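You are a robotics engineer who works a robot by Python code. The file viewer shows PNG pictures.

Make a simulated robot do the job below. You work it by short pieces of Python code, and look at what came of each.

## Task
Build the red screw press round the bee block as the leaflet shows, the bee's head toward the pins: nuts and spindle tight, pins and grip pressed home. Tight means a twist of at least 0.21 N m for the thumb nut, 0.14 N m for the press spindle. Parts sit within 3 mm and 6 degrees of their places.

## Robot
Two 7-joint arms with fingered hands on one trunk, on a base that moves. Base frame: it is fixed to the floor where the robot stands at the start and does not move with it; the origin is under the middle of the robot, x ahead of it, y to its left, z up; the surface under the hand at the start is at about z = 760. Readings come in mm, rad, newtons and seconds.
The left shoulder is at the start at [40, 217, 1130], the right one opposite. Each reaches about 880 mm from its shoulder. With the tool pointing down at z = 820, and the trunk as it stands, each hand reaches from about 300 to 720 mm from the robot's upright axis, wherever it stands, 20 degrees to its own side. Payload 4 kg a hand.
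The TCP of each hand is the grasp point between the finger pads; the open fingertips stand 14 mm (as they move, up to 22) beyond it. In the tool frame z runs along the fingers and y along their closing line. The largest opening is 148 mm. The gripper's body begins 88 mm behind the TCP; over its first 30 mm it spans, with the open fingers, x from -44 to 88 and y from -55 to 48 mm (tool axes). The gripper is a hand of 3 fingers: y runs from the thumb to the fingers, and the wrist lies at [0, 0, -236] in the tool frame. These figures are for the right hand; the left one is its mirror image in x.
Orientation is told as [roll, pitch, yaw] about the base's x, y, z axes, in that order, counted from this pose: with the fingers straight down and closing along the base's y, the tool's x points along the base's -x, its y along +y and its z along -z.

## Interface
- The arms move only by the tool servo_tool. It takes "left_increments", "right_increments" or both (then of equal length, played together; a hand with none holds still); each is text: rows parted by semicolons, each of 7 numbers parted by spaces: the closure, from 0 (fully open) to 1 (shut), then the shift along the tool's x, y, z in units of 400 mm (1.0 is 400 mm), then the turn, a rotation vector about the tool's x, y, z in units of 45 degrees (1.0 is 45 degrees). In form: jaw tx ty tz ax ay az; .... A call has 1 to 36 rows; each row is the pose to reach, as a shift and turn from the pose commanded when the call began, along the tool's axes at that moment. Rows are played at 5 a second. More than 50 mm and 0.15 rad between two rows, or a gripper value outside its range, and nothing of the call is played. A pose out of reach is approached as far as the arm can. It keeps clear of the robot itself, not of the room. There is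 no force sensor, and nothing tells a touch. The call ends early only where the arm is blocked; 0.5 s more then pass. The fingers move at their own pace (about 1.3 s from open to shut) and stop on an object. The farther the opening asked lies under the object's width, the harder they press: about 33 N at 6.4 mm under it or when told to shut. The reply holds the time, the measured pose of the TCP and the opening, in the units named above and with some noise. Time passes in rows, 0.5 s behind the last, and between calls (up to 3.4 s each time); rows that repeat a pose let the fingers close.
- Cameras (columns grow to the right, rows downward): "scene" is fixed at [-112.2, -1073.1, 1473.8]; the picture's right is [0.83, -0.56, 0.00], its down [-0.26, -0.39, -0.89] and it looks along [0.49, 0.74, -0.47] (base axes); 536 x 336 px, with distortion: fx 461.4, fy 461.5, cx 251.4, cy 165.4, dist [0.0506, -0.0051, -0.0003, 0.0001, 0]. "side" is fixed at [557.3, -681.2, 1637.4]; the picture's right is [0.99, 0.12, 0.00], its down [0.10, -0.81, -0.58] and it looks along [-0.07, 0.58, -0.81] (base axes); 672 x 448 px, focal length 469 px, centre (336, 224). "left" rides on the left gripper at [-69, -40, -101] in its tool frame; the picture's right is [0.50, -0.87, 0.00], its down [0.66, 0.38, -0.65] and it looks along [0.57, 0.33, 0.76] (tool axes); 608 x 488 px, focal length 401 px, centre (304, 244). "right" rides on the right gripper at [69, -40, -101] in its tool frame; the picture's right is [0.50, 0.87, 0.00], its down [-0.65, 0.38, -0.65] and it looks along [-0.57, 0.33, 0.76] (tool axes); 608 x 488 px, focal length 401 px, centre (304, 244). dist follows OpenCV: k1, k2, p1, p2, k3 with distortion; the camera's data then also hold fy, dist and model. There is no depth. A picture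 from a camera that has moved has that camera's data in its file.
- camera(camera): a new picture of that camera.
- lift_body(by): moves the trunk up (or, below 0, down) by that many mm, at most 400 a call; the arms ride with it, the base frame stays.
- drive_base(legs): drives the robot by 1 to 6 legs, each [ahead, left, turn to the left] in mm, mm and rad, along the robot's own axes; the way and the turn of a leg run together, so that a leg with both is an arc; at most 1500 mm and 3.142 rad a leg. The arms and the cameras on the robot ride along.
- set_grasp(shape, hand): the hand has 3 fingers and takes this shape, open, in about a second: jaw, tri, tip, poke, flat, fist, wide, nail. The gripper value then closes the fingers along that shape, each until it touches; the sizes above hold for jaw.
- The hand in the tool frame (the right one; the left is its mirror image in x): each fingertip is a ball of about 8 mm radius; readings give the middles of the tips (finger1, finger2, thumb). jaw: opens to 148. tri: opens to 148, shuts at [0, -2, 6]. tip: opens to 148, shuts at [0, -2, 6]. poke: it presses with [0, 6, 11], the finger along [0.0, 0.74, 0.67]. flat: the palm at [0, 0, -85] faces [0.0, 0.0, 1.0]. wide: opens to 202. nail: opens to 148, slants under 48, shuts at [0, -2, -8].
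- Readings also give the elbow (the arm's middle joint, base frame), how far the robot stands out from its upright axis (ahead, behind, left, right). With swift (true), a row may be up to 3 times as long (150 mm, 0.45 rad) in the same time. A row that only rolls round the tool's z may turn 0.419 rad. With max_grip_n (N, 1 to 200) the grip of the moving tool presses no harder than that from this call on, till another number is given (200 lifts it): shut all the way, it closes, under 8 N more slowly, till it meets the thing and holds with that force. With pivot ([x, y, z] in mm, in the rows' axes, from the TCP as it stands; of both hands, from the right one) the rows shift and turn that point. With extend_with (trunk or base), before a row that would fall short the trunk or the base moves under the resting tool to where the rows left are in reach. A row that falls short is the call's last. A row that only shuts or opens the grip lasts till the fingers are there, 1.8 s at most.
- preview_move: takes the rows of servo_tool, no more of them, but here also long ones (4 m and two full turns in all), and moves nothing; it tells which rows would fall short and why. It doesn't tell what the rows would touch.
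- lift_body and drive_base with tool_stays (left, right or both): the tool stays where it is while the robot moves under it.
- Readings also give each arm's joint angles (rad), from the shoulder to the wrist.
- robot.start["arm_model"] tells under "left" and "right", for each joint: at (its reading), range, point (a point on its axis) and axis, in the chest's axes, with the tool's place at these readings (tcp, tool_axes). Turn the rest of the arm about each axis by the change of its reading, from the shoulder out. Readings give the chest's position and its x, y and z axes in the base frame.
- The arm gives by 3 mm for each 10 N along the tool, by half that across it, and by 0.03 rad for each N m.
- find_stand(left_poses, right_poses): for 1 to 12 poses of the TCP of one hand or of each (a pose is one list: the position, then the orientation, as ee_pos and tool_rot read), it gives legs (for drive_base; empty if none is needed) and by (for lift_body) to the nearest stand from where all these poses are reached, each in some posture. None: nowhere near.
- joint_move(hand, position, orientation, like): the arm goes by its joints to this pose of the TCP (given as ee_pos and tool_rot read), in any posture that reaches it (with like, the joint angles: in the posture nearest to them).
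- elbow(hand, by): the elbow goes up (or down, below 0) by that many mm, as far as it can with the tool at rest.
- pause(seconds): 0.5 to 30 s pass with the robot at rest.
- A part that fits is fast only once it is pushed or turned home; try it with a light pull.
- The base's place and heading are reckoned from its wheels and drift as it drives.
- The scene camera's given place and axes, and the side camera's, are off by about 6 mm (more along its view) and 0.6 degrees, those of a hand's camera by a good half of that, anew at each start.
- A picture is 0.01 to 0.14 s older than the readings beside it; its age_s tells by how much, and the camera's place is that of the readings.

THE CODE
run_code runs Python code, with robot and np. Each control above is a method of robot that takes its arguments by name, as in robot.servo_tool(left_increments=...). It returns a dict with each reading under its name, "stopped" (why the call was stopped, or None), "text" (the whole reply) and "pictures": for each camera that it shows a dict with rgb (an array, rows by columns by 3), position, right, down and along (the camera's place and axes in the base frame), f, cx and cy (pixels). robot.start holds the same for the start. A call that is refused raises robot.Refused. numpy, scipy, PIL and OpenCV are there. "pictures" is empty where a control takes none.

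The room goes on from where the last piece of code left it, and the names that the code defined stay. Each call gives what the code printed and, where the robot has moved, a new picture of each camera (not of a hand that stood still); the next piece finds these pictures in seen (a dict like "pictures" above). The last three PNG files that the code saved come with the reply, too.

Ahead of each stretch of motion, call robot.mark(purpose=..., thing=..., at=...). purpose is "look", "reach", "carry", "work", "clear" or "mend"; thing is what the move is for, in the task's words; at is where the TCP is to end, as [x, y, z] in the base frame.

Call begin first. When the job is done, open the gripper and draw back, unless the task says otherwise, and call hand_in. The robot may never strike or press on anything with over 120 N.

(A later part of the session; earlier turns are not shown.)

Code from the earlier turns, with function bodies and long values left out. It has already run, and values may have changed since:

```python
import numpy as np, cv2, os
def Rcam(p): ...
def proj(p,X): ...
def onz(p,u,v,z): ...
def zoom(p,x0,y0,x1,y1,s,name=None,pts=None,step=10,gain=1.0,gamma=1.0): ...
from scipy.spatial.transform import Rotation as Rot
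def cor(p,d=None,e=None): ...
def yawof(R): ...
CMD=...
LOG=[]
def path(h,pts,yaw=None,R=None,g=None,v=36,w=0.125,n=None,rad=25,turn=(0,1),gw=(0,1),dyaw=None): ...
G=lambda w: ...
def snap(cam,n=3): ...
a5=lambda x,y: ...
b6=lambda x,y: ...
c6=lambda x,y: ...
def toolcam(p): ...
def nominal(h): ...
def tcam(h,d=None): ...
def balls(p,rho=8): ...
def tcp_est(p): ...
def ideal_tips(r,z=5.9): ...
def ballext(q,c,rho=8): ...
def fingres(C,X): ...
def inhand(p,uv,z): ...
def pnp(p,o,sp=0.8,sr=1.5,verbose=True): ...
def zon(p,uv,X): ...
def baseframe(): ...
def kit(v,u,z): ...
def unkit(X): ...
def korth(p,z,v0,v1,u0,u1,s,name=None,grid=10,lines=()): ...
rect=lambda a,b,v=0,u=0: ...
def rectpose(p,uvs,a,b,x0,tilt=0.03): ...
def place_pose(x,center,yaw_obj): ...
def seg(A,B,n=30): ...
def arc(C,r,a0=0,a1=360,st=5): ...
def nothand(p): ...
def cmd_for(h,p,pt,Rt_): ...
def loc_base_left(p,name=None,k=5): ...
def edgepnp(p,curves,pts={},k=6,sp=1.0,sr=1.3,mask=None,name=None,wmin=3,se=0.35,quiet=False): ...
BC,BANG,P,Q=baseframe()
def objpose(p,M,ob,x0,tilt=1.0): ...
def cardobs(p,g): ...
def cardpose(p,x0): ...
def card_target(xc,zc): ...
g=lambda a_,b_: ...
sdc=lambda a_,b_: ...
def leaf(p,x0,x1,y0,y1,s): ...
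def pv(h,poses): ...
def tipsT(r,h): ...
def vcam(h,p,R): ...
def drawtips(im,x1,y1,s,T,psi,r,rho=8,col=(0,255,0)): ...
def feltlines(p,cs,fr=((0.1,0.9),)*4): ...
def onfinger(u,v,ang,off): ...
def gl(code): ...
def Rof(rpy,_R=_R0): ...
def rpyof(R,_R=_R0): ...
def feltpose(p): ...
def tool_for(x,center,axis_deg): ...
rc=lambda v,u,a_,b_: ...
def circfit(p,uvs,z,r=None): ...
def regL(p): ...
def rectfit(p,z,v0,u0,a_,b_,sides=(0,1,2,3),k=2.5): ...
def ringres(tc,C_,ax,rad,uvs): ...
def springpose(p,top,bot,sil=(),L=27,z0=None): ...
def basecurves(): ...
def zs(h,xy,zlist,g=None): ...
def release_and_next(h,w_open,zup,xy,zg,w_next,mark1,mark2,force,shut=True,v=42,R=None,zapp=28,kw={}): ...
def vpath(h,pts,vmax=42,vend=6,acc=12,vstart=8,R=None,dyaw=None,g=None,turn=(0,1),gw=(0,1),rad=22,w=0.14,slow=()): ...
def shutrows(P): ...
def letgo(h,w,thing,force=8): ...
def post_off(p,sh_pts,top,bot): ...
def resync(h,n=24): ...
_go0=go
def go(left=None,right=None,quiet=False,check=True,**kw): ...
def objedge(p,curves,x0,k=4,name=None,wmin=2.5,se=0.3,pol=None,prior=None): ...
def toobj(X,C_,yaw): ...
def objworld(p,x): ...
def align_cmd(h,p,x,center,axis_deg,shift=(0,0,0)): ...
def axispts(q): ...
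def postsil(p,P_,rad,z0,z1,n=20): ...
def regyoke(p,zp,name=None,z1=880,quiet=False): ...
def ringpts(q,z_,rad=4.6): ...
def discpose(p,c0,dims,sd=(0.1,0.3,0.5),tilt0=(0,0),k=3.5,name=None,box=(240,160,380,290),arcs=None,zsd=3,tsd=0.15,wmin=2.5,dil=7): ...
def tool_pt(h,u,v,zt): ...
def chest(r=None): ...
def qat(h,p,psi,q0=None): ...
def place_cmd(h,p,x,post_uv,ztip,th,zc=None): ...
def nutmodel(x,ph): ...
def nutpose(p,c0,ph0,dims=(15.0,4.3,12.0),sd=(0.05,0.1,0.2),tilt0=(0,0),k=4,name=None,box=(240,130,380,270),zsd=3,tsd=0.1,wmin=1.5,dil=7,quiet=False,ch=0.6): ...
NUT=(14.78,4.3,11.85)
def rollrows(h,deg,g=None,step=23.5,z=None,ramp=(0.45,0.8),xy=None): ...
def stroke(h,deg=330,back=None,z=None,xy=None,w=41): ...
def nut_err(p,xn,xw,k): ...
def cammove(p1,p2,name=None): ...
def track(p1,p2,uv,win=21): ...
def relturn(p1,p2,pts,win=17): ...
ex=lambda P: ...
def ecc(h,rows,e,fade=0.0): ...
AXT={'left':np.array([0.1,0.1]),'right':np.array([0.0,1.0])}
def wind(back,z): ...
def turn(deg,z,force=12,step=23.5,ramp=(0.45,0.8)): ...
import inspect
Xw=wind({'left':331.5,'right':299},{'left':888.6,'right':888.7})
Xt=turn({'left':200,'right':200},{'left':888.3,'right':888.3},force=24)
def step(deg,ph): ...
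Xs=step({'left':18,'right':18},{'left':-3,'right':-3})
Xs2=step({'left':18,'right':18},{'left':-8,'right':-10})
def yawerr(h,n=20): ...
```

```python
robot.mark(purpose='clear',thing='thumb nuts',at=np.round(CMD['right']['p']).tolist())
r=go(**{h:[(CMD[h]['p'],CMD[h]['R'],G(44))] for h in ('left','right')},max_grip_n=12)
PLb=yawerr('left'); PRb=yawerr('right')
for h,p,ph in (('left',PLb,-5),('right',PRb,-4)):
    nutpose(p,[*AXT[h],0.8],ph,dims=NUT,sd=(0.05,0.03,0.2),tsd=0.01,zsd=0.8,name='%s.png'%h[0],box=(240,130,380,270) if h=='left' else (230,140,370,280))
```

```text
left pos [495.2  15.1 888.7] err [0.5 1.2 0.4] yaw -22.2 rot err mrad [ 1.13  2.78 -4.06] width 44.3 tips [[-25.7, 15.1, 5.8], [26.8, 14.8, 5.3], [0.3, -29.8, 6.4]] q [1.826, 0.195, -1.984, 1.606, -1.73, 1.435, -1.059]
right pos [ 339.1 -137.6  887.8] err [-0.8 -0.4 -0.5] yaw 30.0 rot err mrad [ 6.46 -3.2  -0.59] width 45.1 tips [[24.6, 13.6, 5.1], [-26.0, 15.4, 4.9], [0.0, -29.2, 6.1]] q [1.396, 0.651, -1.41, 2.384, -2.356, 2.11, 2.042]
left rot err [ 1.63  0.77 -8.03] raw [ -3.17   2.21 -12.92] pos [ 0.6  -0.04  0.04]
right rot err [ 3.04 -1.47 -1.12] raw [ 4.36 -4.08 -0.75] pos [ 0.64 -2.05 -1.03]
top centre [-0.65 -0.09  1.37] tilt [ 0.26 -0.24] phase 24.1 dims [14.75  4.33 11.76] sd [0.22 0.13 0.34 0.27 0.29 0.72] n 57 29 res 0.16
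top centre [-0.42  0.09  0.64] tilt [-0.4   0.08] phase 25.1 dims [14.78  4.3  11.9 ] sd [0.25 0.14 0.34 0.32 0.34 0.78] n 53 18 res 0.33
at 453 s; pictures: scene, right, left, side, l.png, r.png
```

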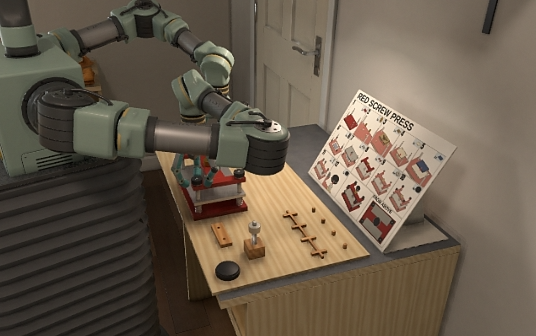

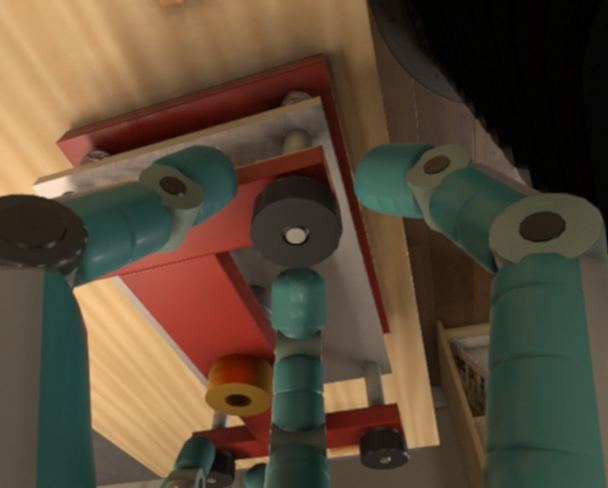

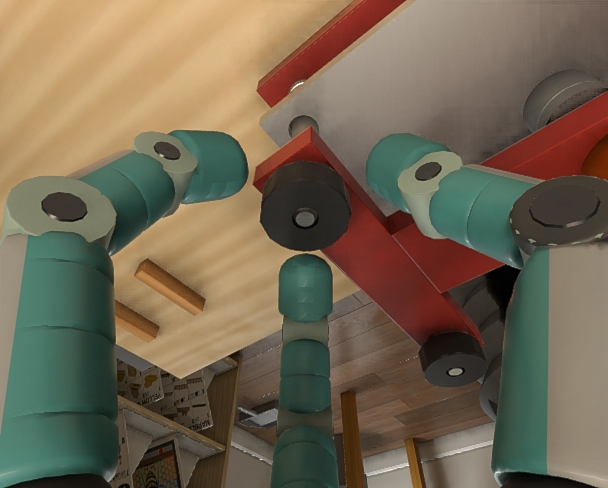

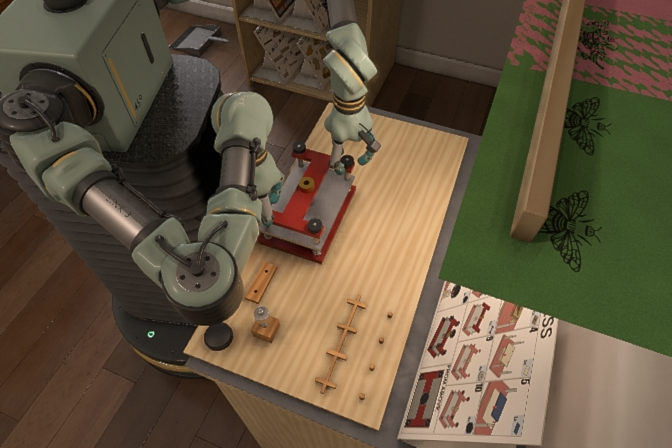

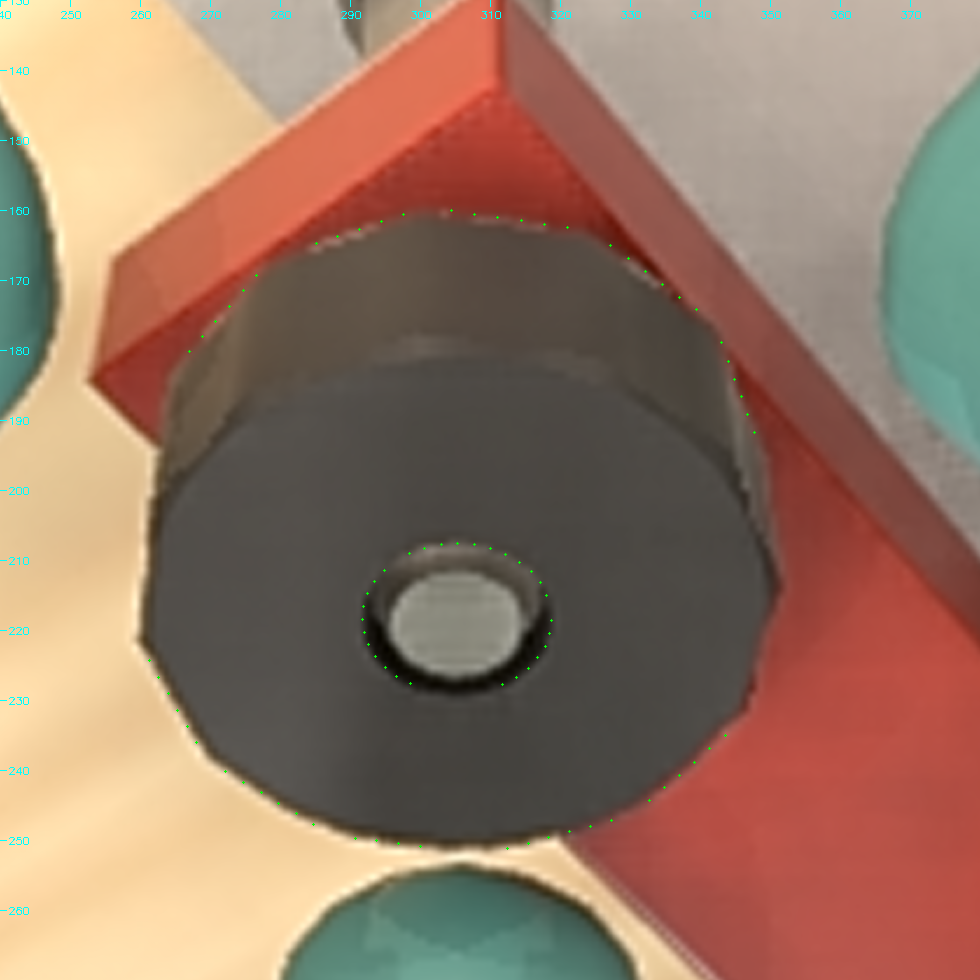

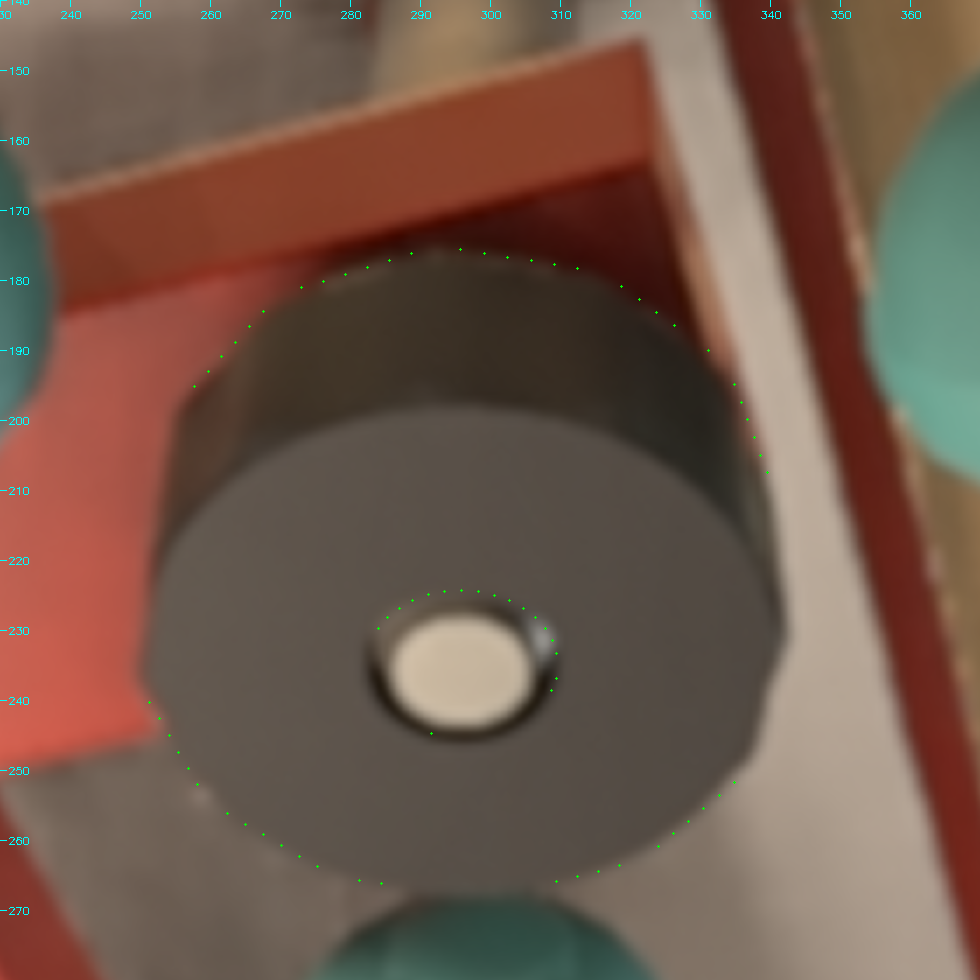

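```python
print([ (j['range']) for j in robot.start['arm_model']['right']['joints']] if 'joints' in robot.start['arm_model']['right'] else robot.start['arm_model']['right'].keys())
SP=np.array([378.7,-347.8])
for psi in (150,170,190,210):
    print(psi,qat('right',[*SP,880],psi))
for z in (970,930,905):
  for psi in (-25,150,300,319):
    print(z,psi,qat('right',[*BC[:2],z],psi))
for psi in (100,130,160): print('L',psi,qat('left',[384,41,889],psi))
print(type(LOG),len(LOG)); 
for e in LOG[-3:]: print(str(e)[:400])
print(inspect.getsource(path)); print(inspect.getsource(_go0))
```

```text
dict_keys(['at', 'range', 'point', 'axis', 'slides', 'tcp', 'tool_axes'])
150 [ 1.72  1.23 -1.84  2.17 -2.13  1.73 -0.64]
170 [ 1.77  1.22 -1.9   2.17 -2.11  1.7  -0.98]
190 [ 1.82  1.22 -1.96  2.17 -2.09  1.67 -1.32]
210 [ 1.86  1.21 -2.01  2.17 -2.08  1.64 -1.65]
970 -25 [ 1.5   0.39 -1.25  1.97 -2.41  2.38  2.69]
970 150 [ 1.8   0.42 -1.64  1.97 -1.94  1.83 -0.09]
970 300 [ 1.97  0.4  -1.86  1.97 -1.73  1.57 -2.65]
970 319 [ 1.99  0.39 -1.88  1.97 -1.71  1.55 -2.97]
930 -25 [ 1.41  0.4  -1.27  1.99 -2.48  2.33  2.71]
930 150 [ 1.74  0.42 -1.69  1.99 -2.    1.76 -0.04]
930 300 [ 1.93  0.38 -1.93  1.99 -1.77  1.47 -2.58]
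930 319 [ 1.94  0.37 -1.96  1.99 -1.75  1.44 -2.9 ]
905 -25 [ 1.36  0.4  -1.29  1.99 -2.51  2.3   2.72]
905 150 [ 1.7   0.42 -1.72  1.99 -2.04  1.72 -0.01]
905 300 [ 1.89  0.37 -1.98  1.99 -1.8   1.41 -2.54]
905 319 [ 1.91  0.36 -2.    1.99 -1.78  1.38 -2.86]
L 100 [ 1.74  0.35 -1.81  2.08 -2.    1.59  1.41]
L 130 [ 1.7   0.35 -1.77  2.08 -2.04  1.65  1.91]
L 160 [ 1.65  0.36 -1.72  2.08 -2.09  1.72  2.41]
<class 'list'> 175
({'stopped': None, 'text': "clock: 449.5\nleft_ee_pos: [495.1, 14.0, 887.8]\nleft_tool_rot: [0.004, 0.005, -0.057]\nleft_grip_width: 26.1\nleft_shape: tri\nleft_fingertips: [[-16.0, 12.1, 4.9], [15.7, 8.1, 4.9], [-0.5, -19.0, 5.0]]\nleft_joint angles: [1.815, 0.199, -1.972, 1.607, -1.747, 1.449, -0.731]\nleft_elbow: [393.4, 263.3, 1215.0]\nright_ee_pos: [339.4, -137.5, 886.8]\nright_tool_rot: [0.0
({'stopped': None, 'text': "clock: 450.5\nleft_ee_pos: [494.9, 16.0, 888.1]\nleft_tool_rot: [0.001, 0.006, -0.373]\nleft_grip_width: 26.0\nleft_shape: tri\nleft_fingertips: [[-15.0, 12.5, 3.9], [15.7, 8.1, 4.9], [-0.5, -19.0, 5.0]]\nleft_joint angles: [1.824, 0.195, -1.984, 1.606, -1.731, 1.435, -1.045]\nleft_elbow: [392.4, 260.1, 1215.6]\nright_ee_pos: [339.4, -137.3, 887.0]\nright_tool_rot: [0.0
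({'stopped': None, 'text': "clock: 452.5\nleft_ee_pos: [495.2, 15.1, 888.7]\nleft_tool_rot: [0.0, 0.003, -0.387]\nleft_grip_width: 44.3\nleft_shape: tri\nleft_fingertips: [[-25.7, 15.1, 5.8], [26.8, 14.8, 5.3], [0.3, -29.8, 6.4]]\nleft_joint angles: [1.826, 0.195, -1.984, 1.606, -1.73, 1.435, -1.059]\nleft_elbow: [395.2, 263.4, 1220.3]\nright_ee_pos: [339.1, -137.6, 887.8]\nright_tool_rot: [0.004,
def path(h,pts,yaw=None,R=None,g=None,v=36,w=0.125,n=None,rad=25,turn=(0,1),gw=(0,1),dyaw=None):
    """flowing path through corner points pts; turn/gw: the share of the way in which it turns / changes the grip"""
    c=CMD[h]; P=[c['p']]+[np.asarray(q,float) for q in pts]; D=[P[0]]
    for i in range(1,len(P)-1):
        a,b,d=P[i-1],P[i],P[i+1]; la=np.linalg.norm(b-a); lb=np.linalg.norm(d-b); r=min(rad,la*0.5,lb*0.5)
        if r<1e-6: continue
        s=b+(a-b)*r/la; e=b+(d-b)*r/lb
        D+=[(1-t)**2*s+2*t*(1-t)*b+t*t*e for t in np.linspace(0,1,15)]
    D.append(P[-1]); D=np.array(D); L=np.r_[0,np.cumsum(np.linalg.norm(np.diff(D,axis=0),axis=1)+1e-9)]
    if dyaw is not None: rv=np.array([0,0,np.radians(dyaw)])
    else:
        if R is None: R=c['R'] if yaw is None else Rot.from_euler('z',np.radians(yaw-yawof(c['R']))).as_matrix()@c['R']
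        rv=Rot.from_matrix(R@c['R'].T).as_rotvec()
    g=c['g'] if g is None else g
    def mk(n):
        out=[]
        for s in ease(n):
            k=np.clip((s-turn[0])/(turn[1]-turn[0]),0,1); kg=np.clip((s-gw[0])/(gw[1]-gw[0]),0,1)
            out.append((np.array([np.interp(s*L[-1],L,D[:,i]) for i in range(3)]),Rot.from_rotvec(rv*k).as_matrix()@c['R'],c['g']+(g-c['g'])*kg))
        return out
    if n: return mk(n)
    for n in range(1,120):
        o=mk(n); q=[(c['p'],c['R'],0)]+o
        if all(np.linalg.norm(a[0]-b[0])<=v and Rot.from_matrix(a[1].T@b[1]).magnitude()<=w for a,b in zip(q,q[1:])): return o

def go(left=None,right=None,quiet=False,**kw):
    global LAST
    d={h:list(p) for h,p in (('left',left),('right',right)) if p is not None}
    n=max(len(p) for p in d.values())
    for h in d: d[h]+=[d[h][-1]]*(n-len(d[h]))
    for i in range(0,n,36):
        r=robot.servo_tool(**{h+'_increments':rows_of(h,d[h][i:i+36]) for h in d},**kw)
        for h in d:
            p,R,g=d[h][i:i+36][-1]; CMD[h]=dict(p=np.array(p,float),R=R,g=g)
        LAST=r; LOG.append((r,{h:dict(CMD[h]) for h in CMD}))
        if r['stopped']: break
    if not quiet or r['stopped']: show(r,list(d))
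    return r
at 453 s; pictures: none, as the robot has not moved
```

```python
for i,(r,c) in enumerate(LOG):
    p=c['left']['p']
    if np.linalg.norm(p[:2]-[384,41])<4 and p[2]<900:
        e=Rot.from_matrix(Rof(r['left_tool_rot'])@c['left']['R'].T).as_rotvec()*1000
        print(i,r['clock'],np.round(p,1),'psi',round(yawof(c['left']['R']),1),'g',round(c['left']['g'],2),'yawerr',round(e[2],1),'q7',r['left_joint angles'][6],'w',r['left_grip_width'],r['left_fingertips'])
print(robot.start['arm_model']['right']['range'])
```

```text
97 248.5 [383.   40.7 889.6] psi 100.0 g 1.0 yawerr -0.3 q7 1.203 w 15.9 [[-14.1, 8.4, -7.6], [14.1, 8.7, -8.1], [0.6, -15.3, -9.3]]
98 250.3 [383.2  40.  888.2] psi 100.0 g 1.0 yawerr -0.3 q7 1.204 w 16.0 [[-14.1, 8.4, -7.6], [14.1, 8.7, -8.1], [0.6, -15.3, -9.3]]
99 251.5 [383.3  40.1 885. ] psi 100.0 g 1.0 yawerr -0.3 q7 1.206 w 16.0 [[-14.1, 8.4, -7.6], [14.1, 8.7, -8.1], [0.6, -15.3, -9.3]]
100 253.0 [383.4  40.  873.4] psi 100.0 g 1.0 yawerr -0.3 q7 1.21 w 16.0 [[-14.1, 8.4, -7.6], [14.1, 8.7, -8.1], [0.6, -15.3, -9.3]]
101 254.2 [383.4  40.  873.4] psi 100.0 g 0.78 yawerr -4.3 q7 1.21 w 30.5 [[-20.7, 12.0, -7.7], [20.3, 11.8, -7.5], [-0.2, -23.6, -7.6]]
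112 279.2 [383.9  40.7 899.2] psi -163.6 g 1.0 yawerr -3.6 q7 2.717 w 27.7 [[-18.1, 9.9, 5.5], [16.9, 10.0, 5.2], [-0.1, -20.4, 5.3]]
113 280.2 [384.   40.7 897.2] psi -163.6 g 1.0 yawerr -3.6 q7 2.717 w 27.8 [[-18.1, 9.9, 5.5], [16.9, 10.0, 5.2], [-0.1, -20.4, 5.3]]
114 281.1 [384.   40.8 895. ] psi -163.6 g 1.0 yawerr -3.6 q7 2.717 w 27.8 [[-18.1, 9.9, 5.5], [16.9, 10.0, 5.2], [-0.1, -20.4, 5.3]]
115 282.1 [384.   40.8 893. ] psi -163.6 g 1.0 yawerr -3.6 q7 2.719 w 27.2 [[-17.0, 10.4, 5.3], [16.9, 10.0, 5.2], [-0.1, -20.4, 5.3]]
116 282.8 [384.   40.8 891. ] psi -163.6 g 1.0 yawerr -3.6 q7 2.719 w 28.1 [[-17.0, 10.4, 5.3], [17.4, 9.1, 4.9], [-0.1, -20.4, 5.3]]
117 286.6 [384.   40.8 891. ] psi -133.6 g 1.0 yawerr -1.2 q7 -2.604 w 26.6 [[-17.3, 11.1, 4.9], [16.4, 10.2, 4.8], [0.0, -18.9, 5.0]]
118 287.9 [384.   40.8 891. ] psi -133.6 g 0.72 yawerr -3.2 q7 -2.601 w 42.3 [[-23.7, 15.0, 4.6], [23.9, 13.8, 5.4], [-0.3, -28.3, 5.6]]
119 291.7 [384.   40.8 891. ] psi -163.6 g 0.72 yawerr -6.6 q7 2.723 w 41.9 [[-23.7, 15.0, 4.6], [24.1, 14.2, 6.1], [0.3, -29.3, 5.9]]
120 293.2 [383.6  40.5 891.2] psi -163.6 g 1.0 yawerr -8.6 q7 2.723 w 23.1 [[-18.4, 11.6, 6.1], [15.9, 10.1, 6.5], [0.8, -20.0, 6.3]]
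121 297.0 [383.6  40.5 889.6] psi -133.6 g 1.0 yawerr -5.2 q7 -2.592 w 22.9 [[-16.6, 12.2, 6.1], [15.7, 9.1, 6.6], [0.8, -20.0, 6.3]]
122 301.8 [383.6  40.5 889.8] psi -163.6 g 0.72 yawerr -4.6 q7 2.745 w 39.7 [[-25.9, 14.2, 4.9], [25.1, 13.9, 6.4], [0.0, -27.9, 5.9]]
123 303.1 [383.6  40.5 889.8] psi -163.6 g 1.0 yawerr -5.6 q7 2.745 w 23.6 [[-17.0, 10.4, 6.0], [18.1, 9.5, 6.0], [-0.4, -20.3, 5.2]]
124 306.9 [383.6  40.5 888.6] psi -133.6 g 1.0 yawerr -9.2 q7 -2.588 w 23.1 [[-17.7, 10.7, 4.8], [16.9, 9.6, 6.3], [-0.4, -20.3, 5.2]]
125 311.8 [383.6  40.5 889.4] psi -163.6 g 0.72 yawerr -2.6 q7 2.768 w 42.1 [[-24.1, 14.0, 5.6], [25.8, 15.3, 7.0], [0.2, -29.2, 5.1]]
126 313.2 [383.6  40.5 889.4] psi -163.6 g 1.0 yawerr -6.6 q7 2.766 w 25.0 [[-16.0, 8.3, 5.5], [18.0, 11.1, 5.9], [0.0, -20.1, 5.3]]
127 317.1 [383.6  40.5 888.2] psi -133.6 g 1.0 yawerr -5.2 q7 -2.594 w 25.8 [[-15.8, 9.8, 4.6], [18.0, 11.1, 5.9], [-0.3, -20.2, 5.1]]
128 321.1 [383.8  40.6 888.8] psi 111.4 g 0.72 yawerr -3.3 q7 1.477 w 40.6 [[-24.6, 15.4, 6.1], [24.3, 14.0, 5.6], [-0.3, -28.1, 6.6]]
129 322.7 [383.8  40.6 888.8] psi 111.4 g 1.0 yawerr -3.3 q7 1.477 w 25.7 [[-16.9, 9.9, 6.3], [15.8, 10.2, 5.6], [0.2, -20.1, 5.5]]
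130 326.5 [383.8  40.6 888.4] psi 11.4 g 1.0 yawerr 0.0 q7 -0.138 w 25.7 [[-16.9, 9.9, 6.3], [16.2, 9.7, 5.6], [-0.1, -20.2, 5.6]]
131 331.9 [383.8  40.6 888.4] psi -28.6 g 1.0 yawerr -0.8 q7 -0.803 w 25.7 [[-16.9, 9.9, 6.3], [16.3, 9.4, 4.9], [0.3, -20.4, 4.9]]
132 333.4 [383.8  40.6 888.4] psi -28.6 g 1.0 yawerr -0.8 q7 -0.803 w 25.7 [[-16.9, 9.9, 6.3], [16.3, 9.4, 4.9], [0.3, -20.4, 4.9]]
133 337.7 [383.8  40.6 888.2] psi -83.6 g 1.0 yawerr 0.1 q7 -1.719 w 26.5 [[-17.1, 11.0, 5.8], [17.4, 9.3, 5.0], [0.3, -20.4, 4.9]]
134 339.3 [383.8  40.6 888.2] psi -97.6 g 1.0 yawerr -3.6 q7 -1.957 w 25.8 [[-18.9, 5.1, 5.7], [18.1, 9.2, 5.4], [0.1, -18.5, 4.6]]
135 341.4 [383.8  40.6 888.2] psi -117.6 g 1.0 yawerr 1.5 q7 -2.293 w 25.8 [[-15.8, 9.9, 5.5], [20.2, 5.8, 5.3], [-0.1, -18.3, 4.2]]
136 342.5 [383.8  40.6 888.2] psi -117.6 g 0.72 yawerr -7.5 q7 -2.302 w 43.7 [[-24.6, 14.2, 4.9], [24.5, 13.1, 5.7], [-0.2, -28.9, 5.0]]
137 344.1 [383.8  40.6 888.2] psi -117.6 g 1.0 yawerr -5.5 q7 -2.3 w 26.0 [[-15.9, 9.0, 5.2], [16.8, 10.5, 5.7], [-0.3, -19.1, 5.0]]
138 349.0 [383.8  40.6 888.2] psi -130.6 g 1.0 yawerr 10.4 q7 -2.522 w 25.8 [[-15.9, 11.8, 5.1], [16.3, 9.0, 5.0], [0.1, -18.7, 4.5]]
139 350.1 [383.8  40.6 888.2] psi -130.6 g 0.72 yawerr 0.4 q7 -2.531 w 42.6 [[-25.5, 15.2, 5.9], [25.3, 14.1, 6.3], [0.0, -27.9, 5.3]]
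140 351.5 [383.8  40.6 888.2] psi -130.6 g 0.72 yawerr 0.4 q7 -2.531 w 42.6 [[-25.5, 15.2, 5.9], [25.3, 14.1, 6.3], [0.1, -28.1, 6.0]]
[[-1.15192, 2.96706], [-0.40143, 2.56563], [-2.56563, 2.56563], [0.03491, 2.51327], [-2.86234, 2.86234], [-2.86234, 2.86234], [-3.00197, 3.00197]]
at 453 s; pictures: none, as the robot has not moved
```

```python
L=vpath('left',[[494.7,13.9,925],[383.8,40.6,925],[383.8,40.6,908]],dyaw=157,turn=(0.02,0.97),rad=20)
Rr=vpath('right',[[339.9,-137.2,925],[*SP,925],[*SP,884]],dyaw=150,g=G(52),turn=(0.02,0.95),gw=(0.2,0.8),rad=25)
print(len(L),len(Rr))
robot.mark(purpose='reach',thing='press spindle (right hand), near-left thumb nut (left hand)',at=[378.7,-347.8,846.5])
r=go(left=L,right=Rr)
pL=snap('left',4); pR=snap('right',4)
xl=nutpose(pL,[0.1,0.1,20.5],10,dims=NUT,sd=(0.05,0.03,0.2),tsd=0.01,zsd=0.8,name='l.png',box=(240,90,380,230))
zoom(pR,220,90,380,270,6,'r.png',gain=1.2);
```

```text
21 21
left pos [385.   42.3 909. ] err [1.2 1.7 1. ] yaw 134.6 rot err mrad [ 0.71  2.12 -7.23] width 44.3 tips [[-25.7, 15.1, 5.8], [26.8, 14.8, 5.3], [0.3, -29.8, 6.4]] q [1.773, 0.356, -1.787, 2.093, -1.96, 1.616, 2.002]
right pos [ 379.8 -347.2  883.6] err [ 1.1  0.6 -0.4] yaw 179.9 rot err mrad [ 4.   2.  -1.6] width 52.5 tips [[28.6, 17.7, 6.4], [-30.5, 17.3, 5.8], [0.3, -33.8, 5.8]] q [1.772, 1.229, -1.874, 2.176, -2.11, 1.724, -1.161]
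top centre [ 0.18 -0.26 20.79] tilt [ 0.07 -0.41] phase 0.6 dims [14.78  4.3  11.8 ] sd [0.23 0.13 0.4  0.35 0.35 0.83] n 56 24 res 0.23
at 457 s; pictures: scene, right, left, side, l.png, r.png
```

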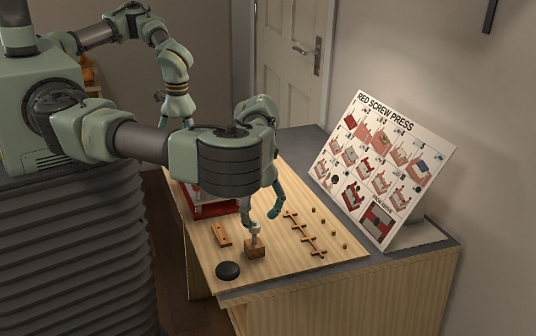

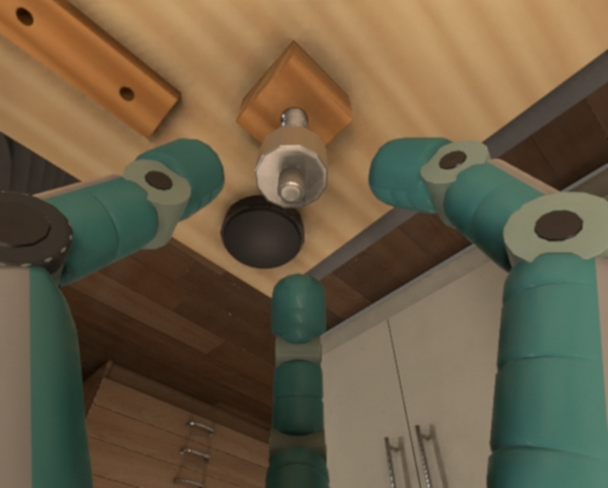

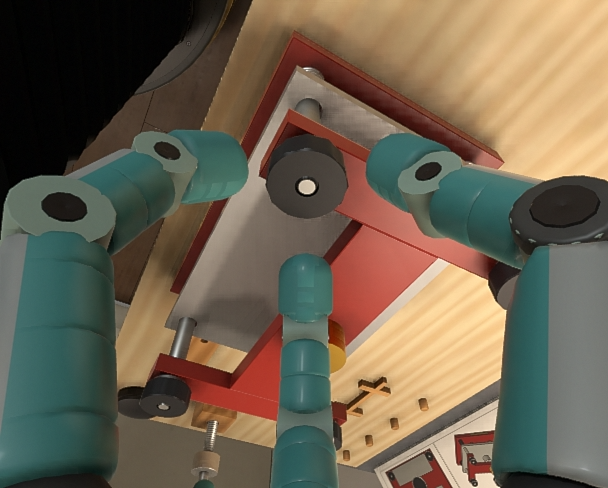

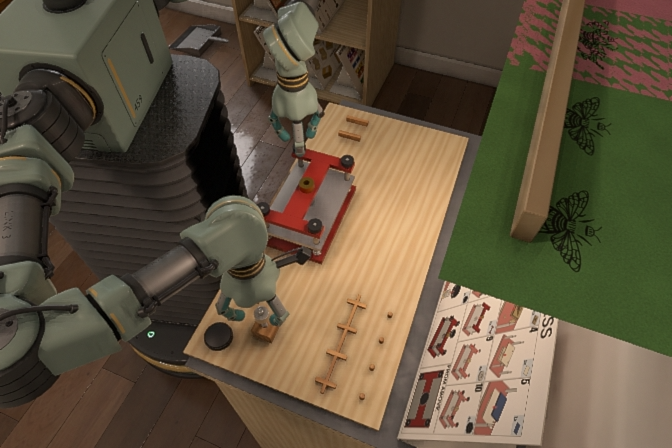

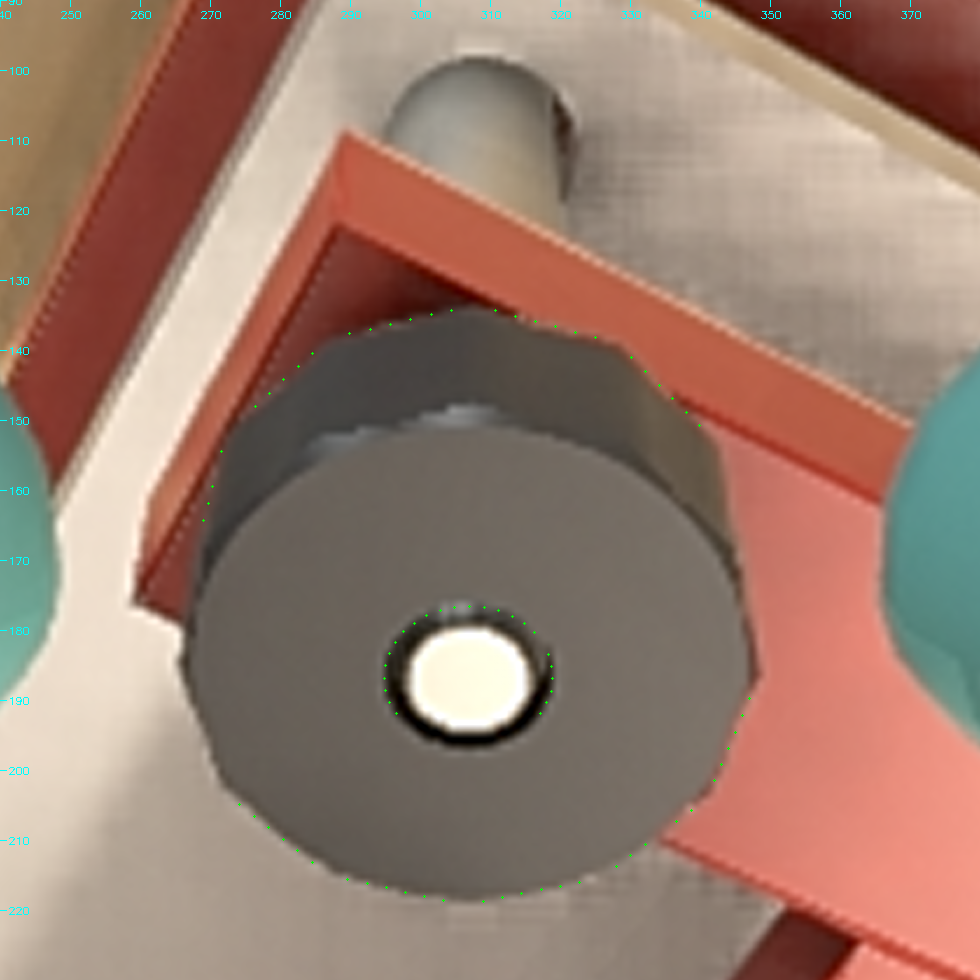

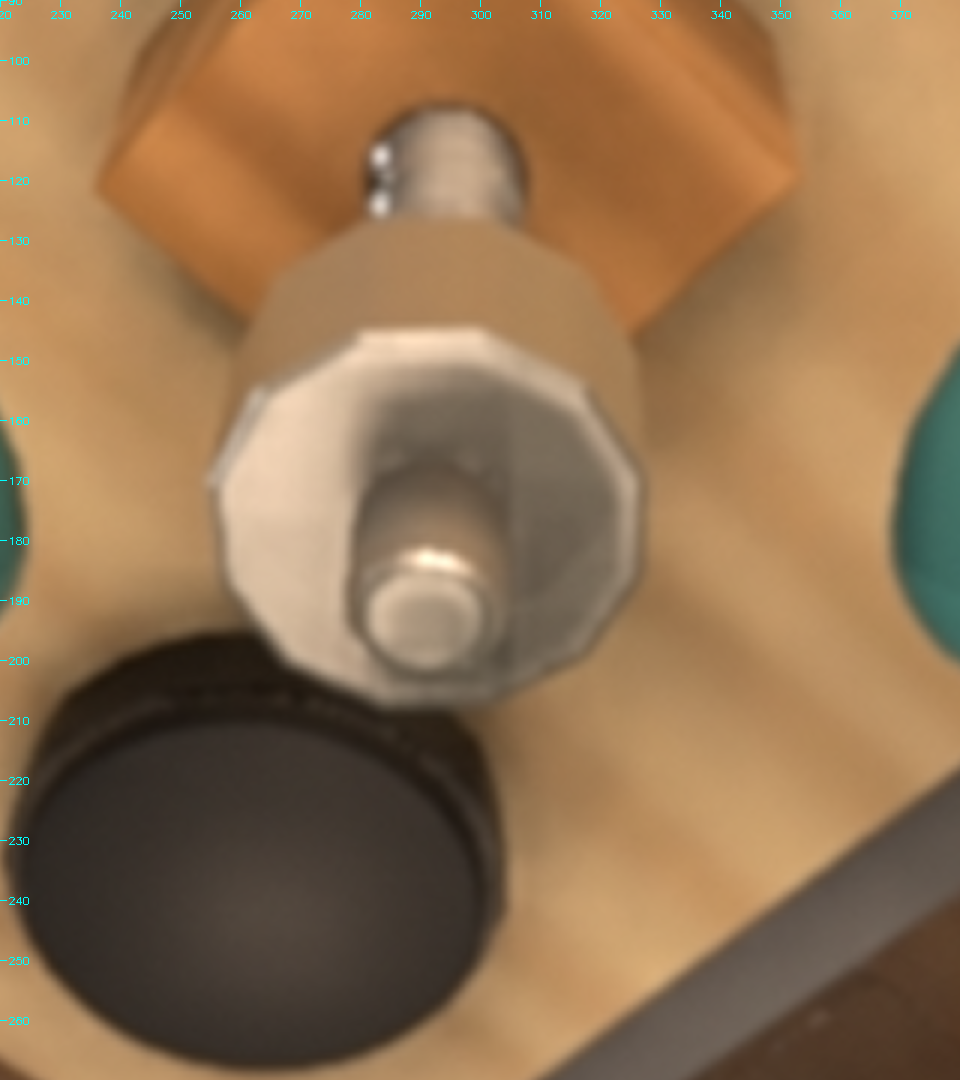

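```python
cn=np.array([(279.7,145),(300.8,144.7),(317.5,154.2),(327.5,170.8),(326.7,185.3),(318,199.2),(301.7,207.5),(284.2,207.5),(267.5,200),(257.5,185.8),(254.7,169.7),(262.5,155)])
qR=cor(pR); print(tcp_est(pR)[0]-CMD['right']['p'])
for z in (846,850,854):
    P=np.array([onz(qR,u,v,z) for u,v in cn]); c=P.mean(0); d=P-c
    print(z,c,np.linalg.norm(d,axis=1).round(1),(np.degrees(np.arctan2(d[:,1],d[:,0]))%30).round(0))
for z in (858,861,864,867): print('stub top',z,onz(qR,290.8,193.3,z),np.linalg.norm(onz(qR,281.3,193.3,z)-onz(qR,300.3,193.3,z)))
print('hole',onz(qR,294.3,120,798.5))
pw=Xw['right_pic']; qw=cor(pw)
def spin_pts(c,zb,zt,zs_,R=15,rs=5):
    a=np.radians(np.arange(0,360,10)); C=lambda r,z:np.c_[c[0]+r*np.cos(a),c[1]+r*np.sin(a),np.full(len(a),z)]
    return np.vstack([C(R,zb),C(R,zt),C(rs,zs_),C(6,798.5)])
zoom(pw,190,335,270,445,9,'a.png',proj(qw,spin_pts(SP,830,851,860.5)),gain=1.4)
zoom(pL,180,400,240,488,11,'b.png',proj(cor(pL),spin_pts(SP,830,851,860.5)),gain=1.2)
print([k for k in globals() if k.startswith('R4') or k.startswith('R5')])
```

```text
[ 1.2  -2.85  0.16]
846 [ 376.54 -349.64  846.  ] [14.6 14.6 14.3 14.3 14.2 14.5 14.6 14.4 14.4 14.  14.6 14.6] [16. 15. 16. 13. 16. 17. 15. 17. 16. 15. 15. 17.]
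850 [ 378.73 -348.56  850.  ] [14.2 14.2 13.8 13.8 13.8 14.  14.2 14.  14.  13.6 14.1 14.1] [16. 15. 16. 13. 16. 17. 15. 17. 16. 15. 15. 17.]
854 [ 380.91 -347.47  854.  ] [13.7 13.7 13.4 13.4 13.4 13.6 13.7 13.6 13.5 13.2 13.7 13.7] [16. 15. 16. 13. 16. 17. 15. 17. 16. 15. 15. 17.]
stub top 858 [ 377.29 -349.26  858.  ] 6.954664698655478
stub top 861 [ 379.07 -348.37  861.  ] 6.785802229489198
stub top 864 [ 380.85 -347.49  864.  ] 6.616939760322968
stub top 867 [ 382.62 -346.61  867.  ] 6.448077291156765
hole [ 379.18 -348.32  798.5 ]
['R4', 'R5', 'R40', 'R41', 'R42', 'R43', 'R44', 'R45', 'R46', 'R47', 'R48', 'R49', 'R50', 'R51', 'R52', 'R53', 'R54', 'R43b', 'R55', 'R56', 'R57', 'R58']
at 457 s; pictures: a.png, b.png
```

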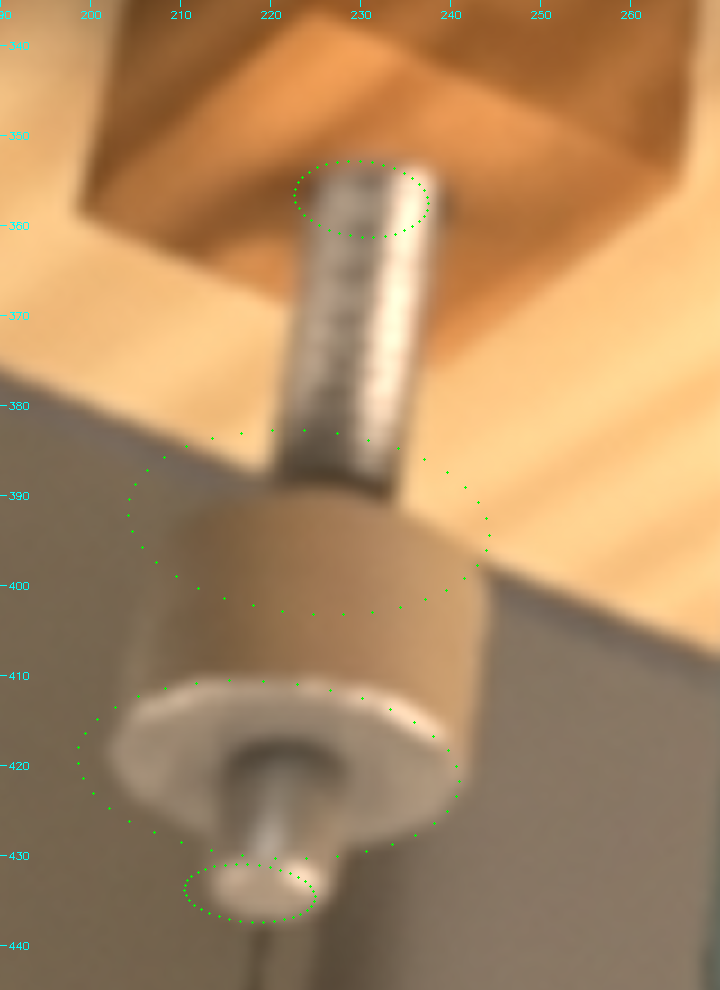

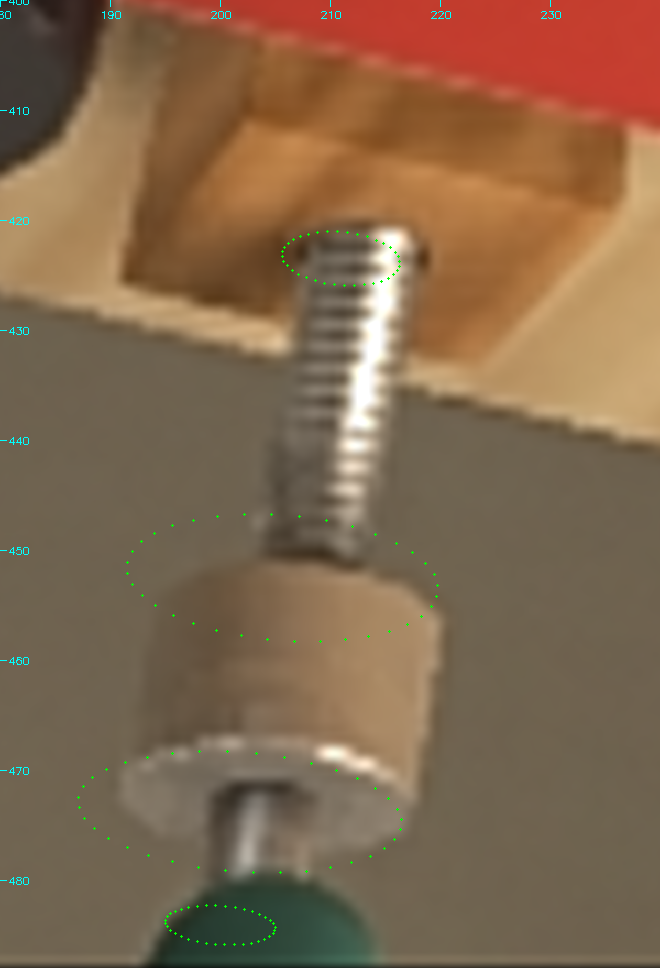

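```python
tc=tcam('right'); zt=tcp_est(pR)[0][2]-850.0
Pt=np.array([tool_pt('right',u,v,zt) for u,v in cn]).mean(0); print(Pt)
c=CMD['right']; dxy=(c['R']@np.r_[Pt[:2]-AXT['right'],0])[:2]; print(dxy)
SPC=c['p'][:2]+dxy
Rr=vpath('right',[[*SPC,872],[*SPC,848.5]],vmax=14,vend=4,vstart=6,acc=4,g=G(44),rad=6)
dl=(CMD['left']['R']@np.r_[xl[:2]-AXT['left'],0])[:2]; AXL=np.array([383.8,40.6])+0.5*dl
L=vpath('left',[[*AXL,888.4]],vmax=8,vend=3,vstart=5,acc=3,dyaw=14.4,turn=(0,0.7))
print(len(L),len(Rr),SPC,AXL)
n=max(len(L),len(Rr)); L+=[L[-1]]*(n-len(L))
robot.mark(purpose='reach',thing='press spindle (right hand), near-left thumb nut (left hand)',at=[*np.round(SPC),848.5])
r=go(left=shutrows(L),right=Rr,max_grip_n=24)
pL=snap('left',4); pR2=snap('right',4)
xl2=nutpose(pL,[0.1,0.1,0.8],15,dims=NUT,sd=(0.05,0.03,0.2),tsd=0.01,zsd=0.8,name='l.png',box=(240,130,380,270))
yawerr('left',2)
zoom(pR2,220,110,380,290,6,'r.png',gain=1.2);
```

```text
[-1.17 -1.97 34.16]
[-1.17  2.97]
4 4 [ 377.53 -344.83] [383.96  40.7 ]
left pos [383.8  41.8 888.3] err [-0.16  1.1  -0.1 ] yaw 149.1 rot err mrad [ 2.55  4.3  -5.56] width 26.0 tips [[-17.9, 9.1, 5.3], [17.5, 9.9, 7.1], [-0.2, -20.0, 5.3]] q [1.714, 0.354, -1.784, 2.089, -2.023, 1.632, 2.258]
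right pos [ 379.1 -345.7  847.5] err [ 1.57 -0.87 -1.  ] yaw 179.8 rot err mrad [ 6.    1.99 -3.6 ] width 44.6 tips [[26.1, 14.8, 4.9], [-26.0, 15.1, 5.6], [-0.2, -29.7, 6.0]] q [1.676, 1.22, -1.89, 2.173, -2.155, 1.632, -1.1]
top centre [ 0.05 -0.49  1.05] tilt [ 0.21 -0.16] phase 15.9 dims [14.77  4.3  11.88] sd [0.24 0.14 0.36 0.38 0.4  0.99] n 28 23 res 0.1
left rot err [ 2.61  4.22 -7.89] raw [  7.13   2.09 -12.79] pos [-0.17 -0.81  0.85]
at 460 s; pictures: scene, right, left, side, l.png, r.png
```

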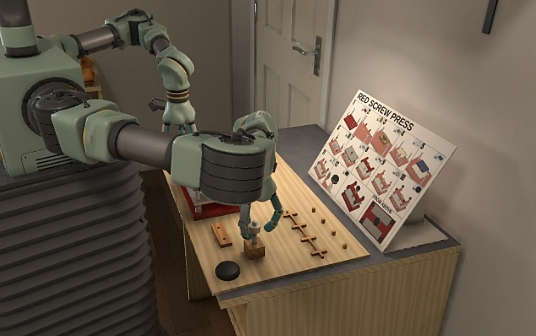

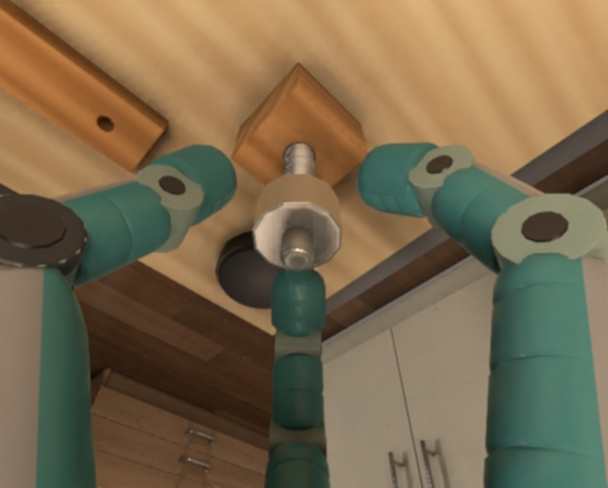

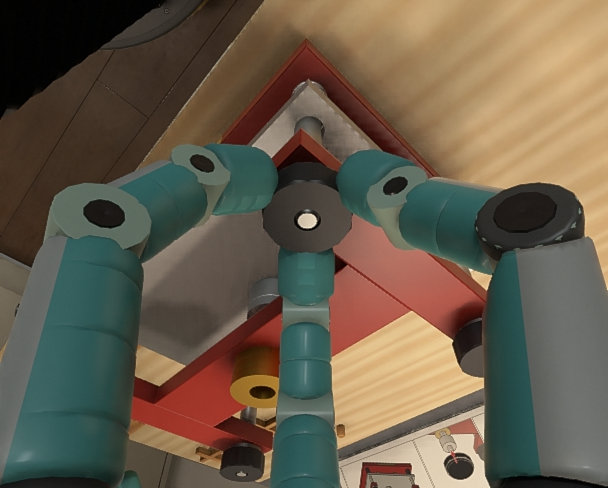

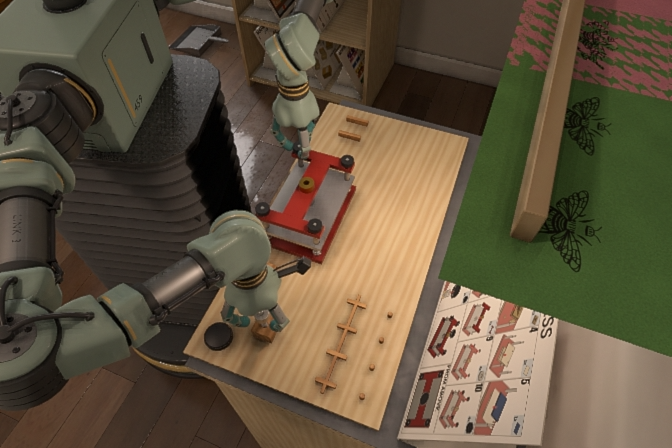

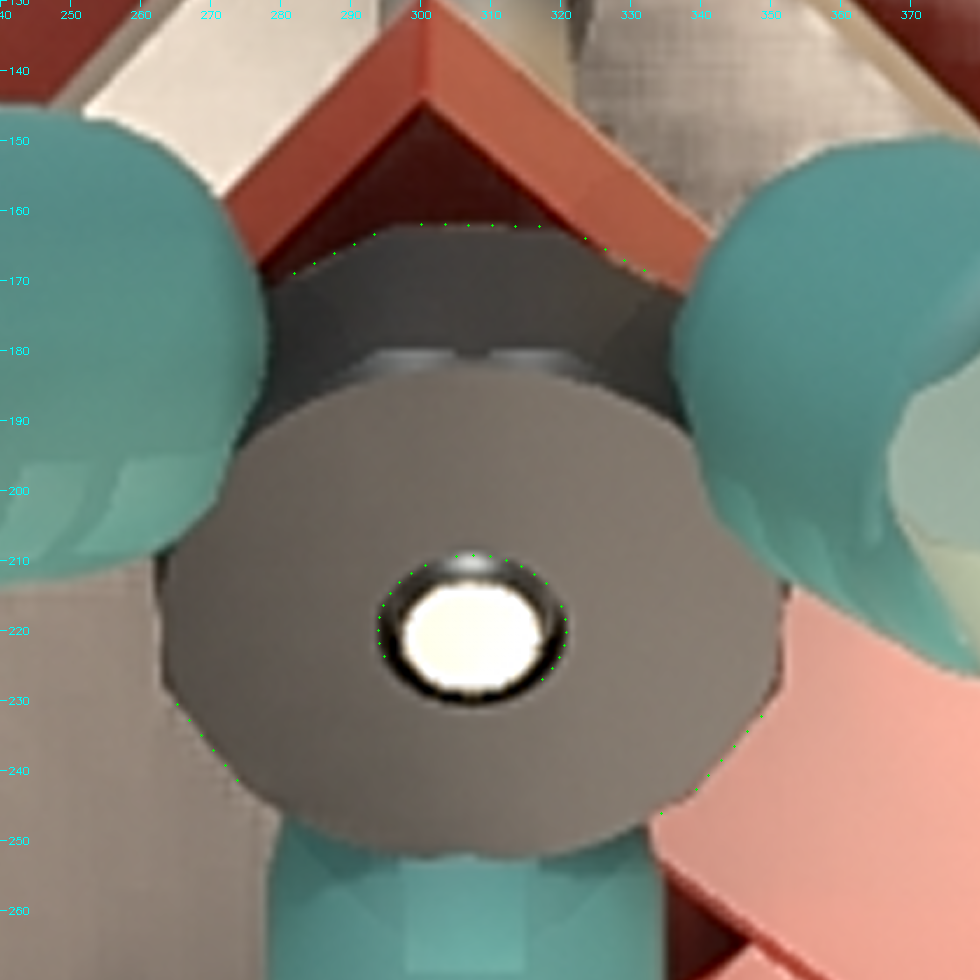

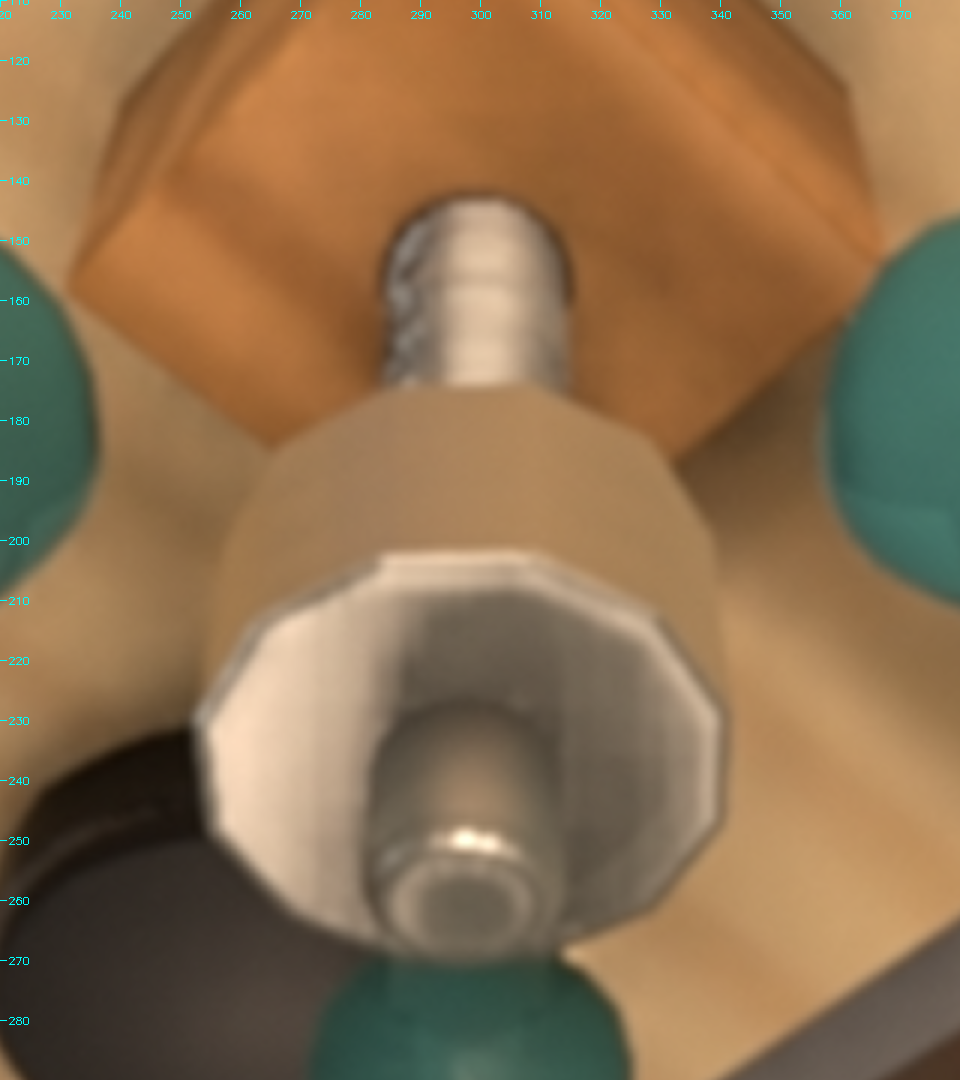

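```python
robot.mark(purpose='work',thing='near-left thumb nut',at=[384,41,888])
r=go(left=rollrows('left',-30,step=12,ramp=()),max_grip_n=24)
PLa=yawerr('left',6)
xl3=nutpose(PLa,[0.1,0.1,0.8],0,dims=NUT,sd=(0.05,0.03,0.2),tsd=0.01,zsd=0.8,name='l.png',box=(240,130,380,270))
```

```text
left pos [383.9  42.6 888. ] err [-0.06  1.9  -0.4 ] yaw 119.7 rot err mrad [4.35 2.47 5.04] width 25.4 tips [[-12.8, 12.7, 4.6], [20.5, 5.1, 5.7], [0.7, -18.7, 4.9]] q [1.756, 0.347, -1.836, 2.091, -1.979, 1.566, 1.772]
left rot err [3.77 4.31 4.93] raw [6.65 0.22 0.03] pos [-0.74  1.46 -0.7 ]
top centre [1.38 0.2  0.96] tilt [0.41 0.09] phase 25.5 dims [14.77  4.3  11.87] sd [0.24 0.14 0.35 0.4  0.43 1.01] n 33 20 res 0.17
at 461 s; pictures: scene, left, side, l.png
```

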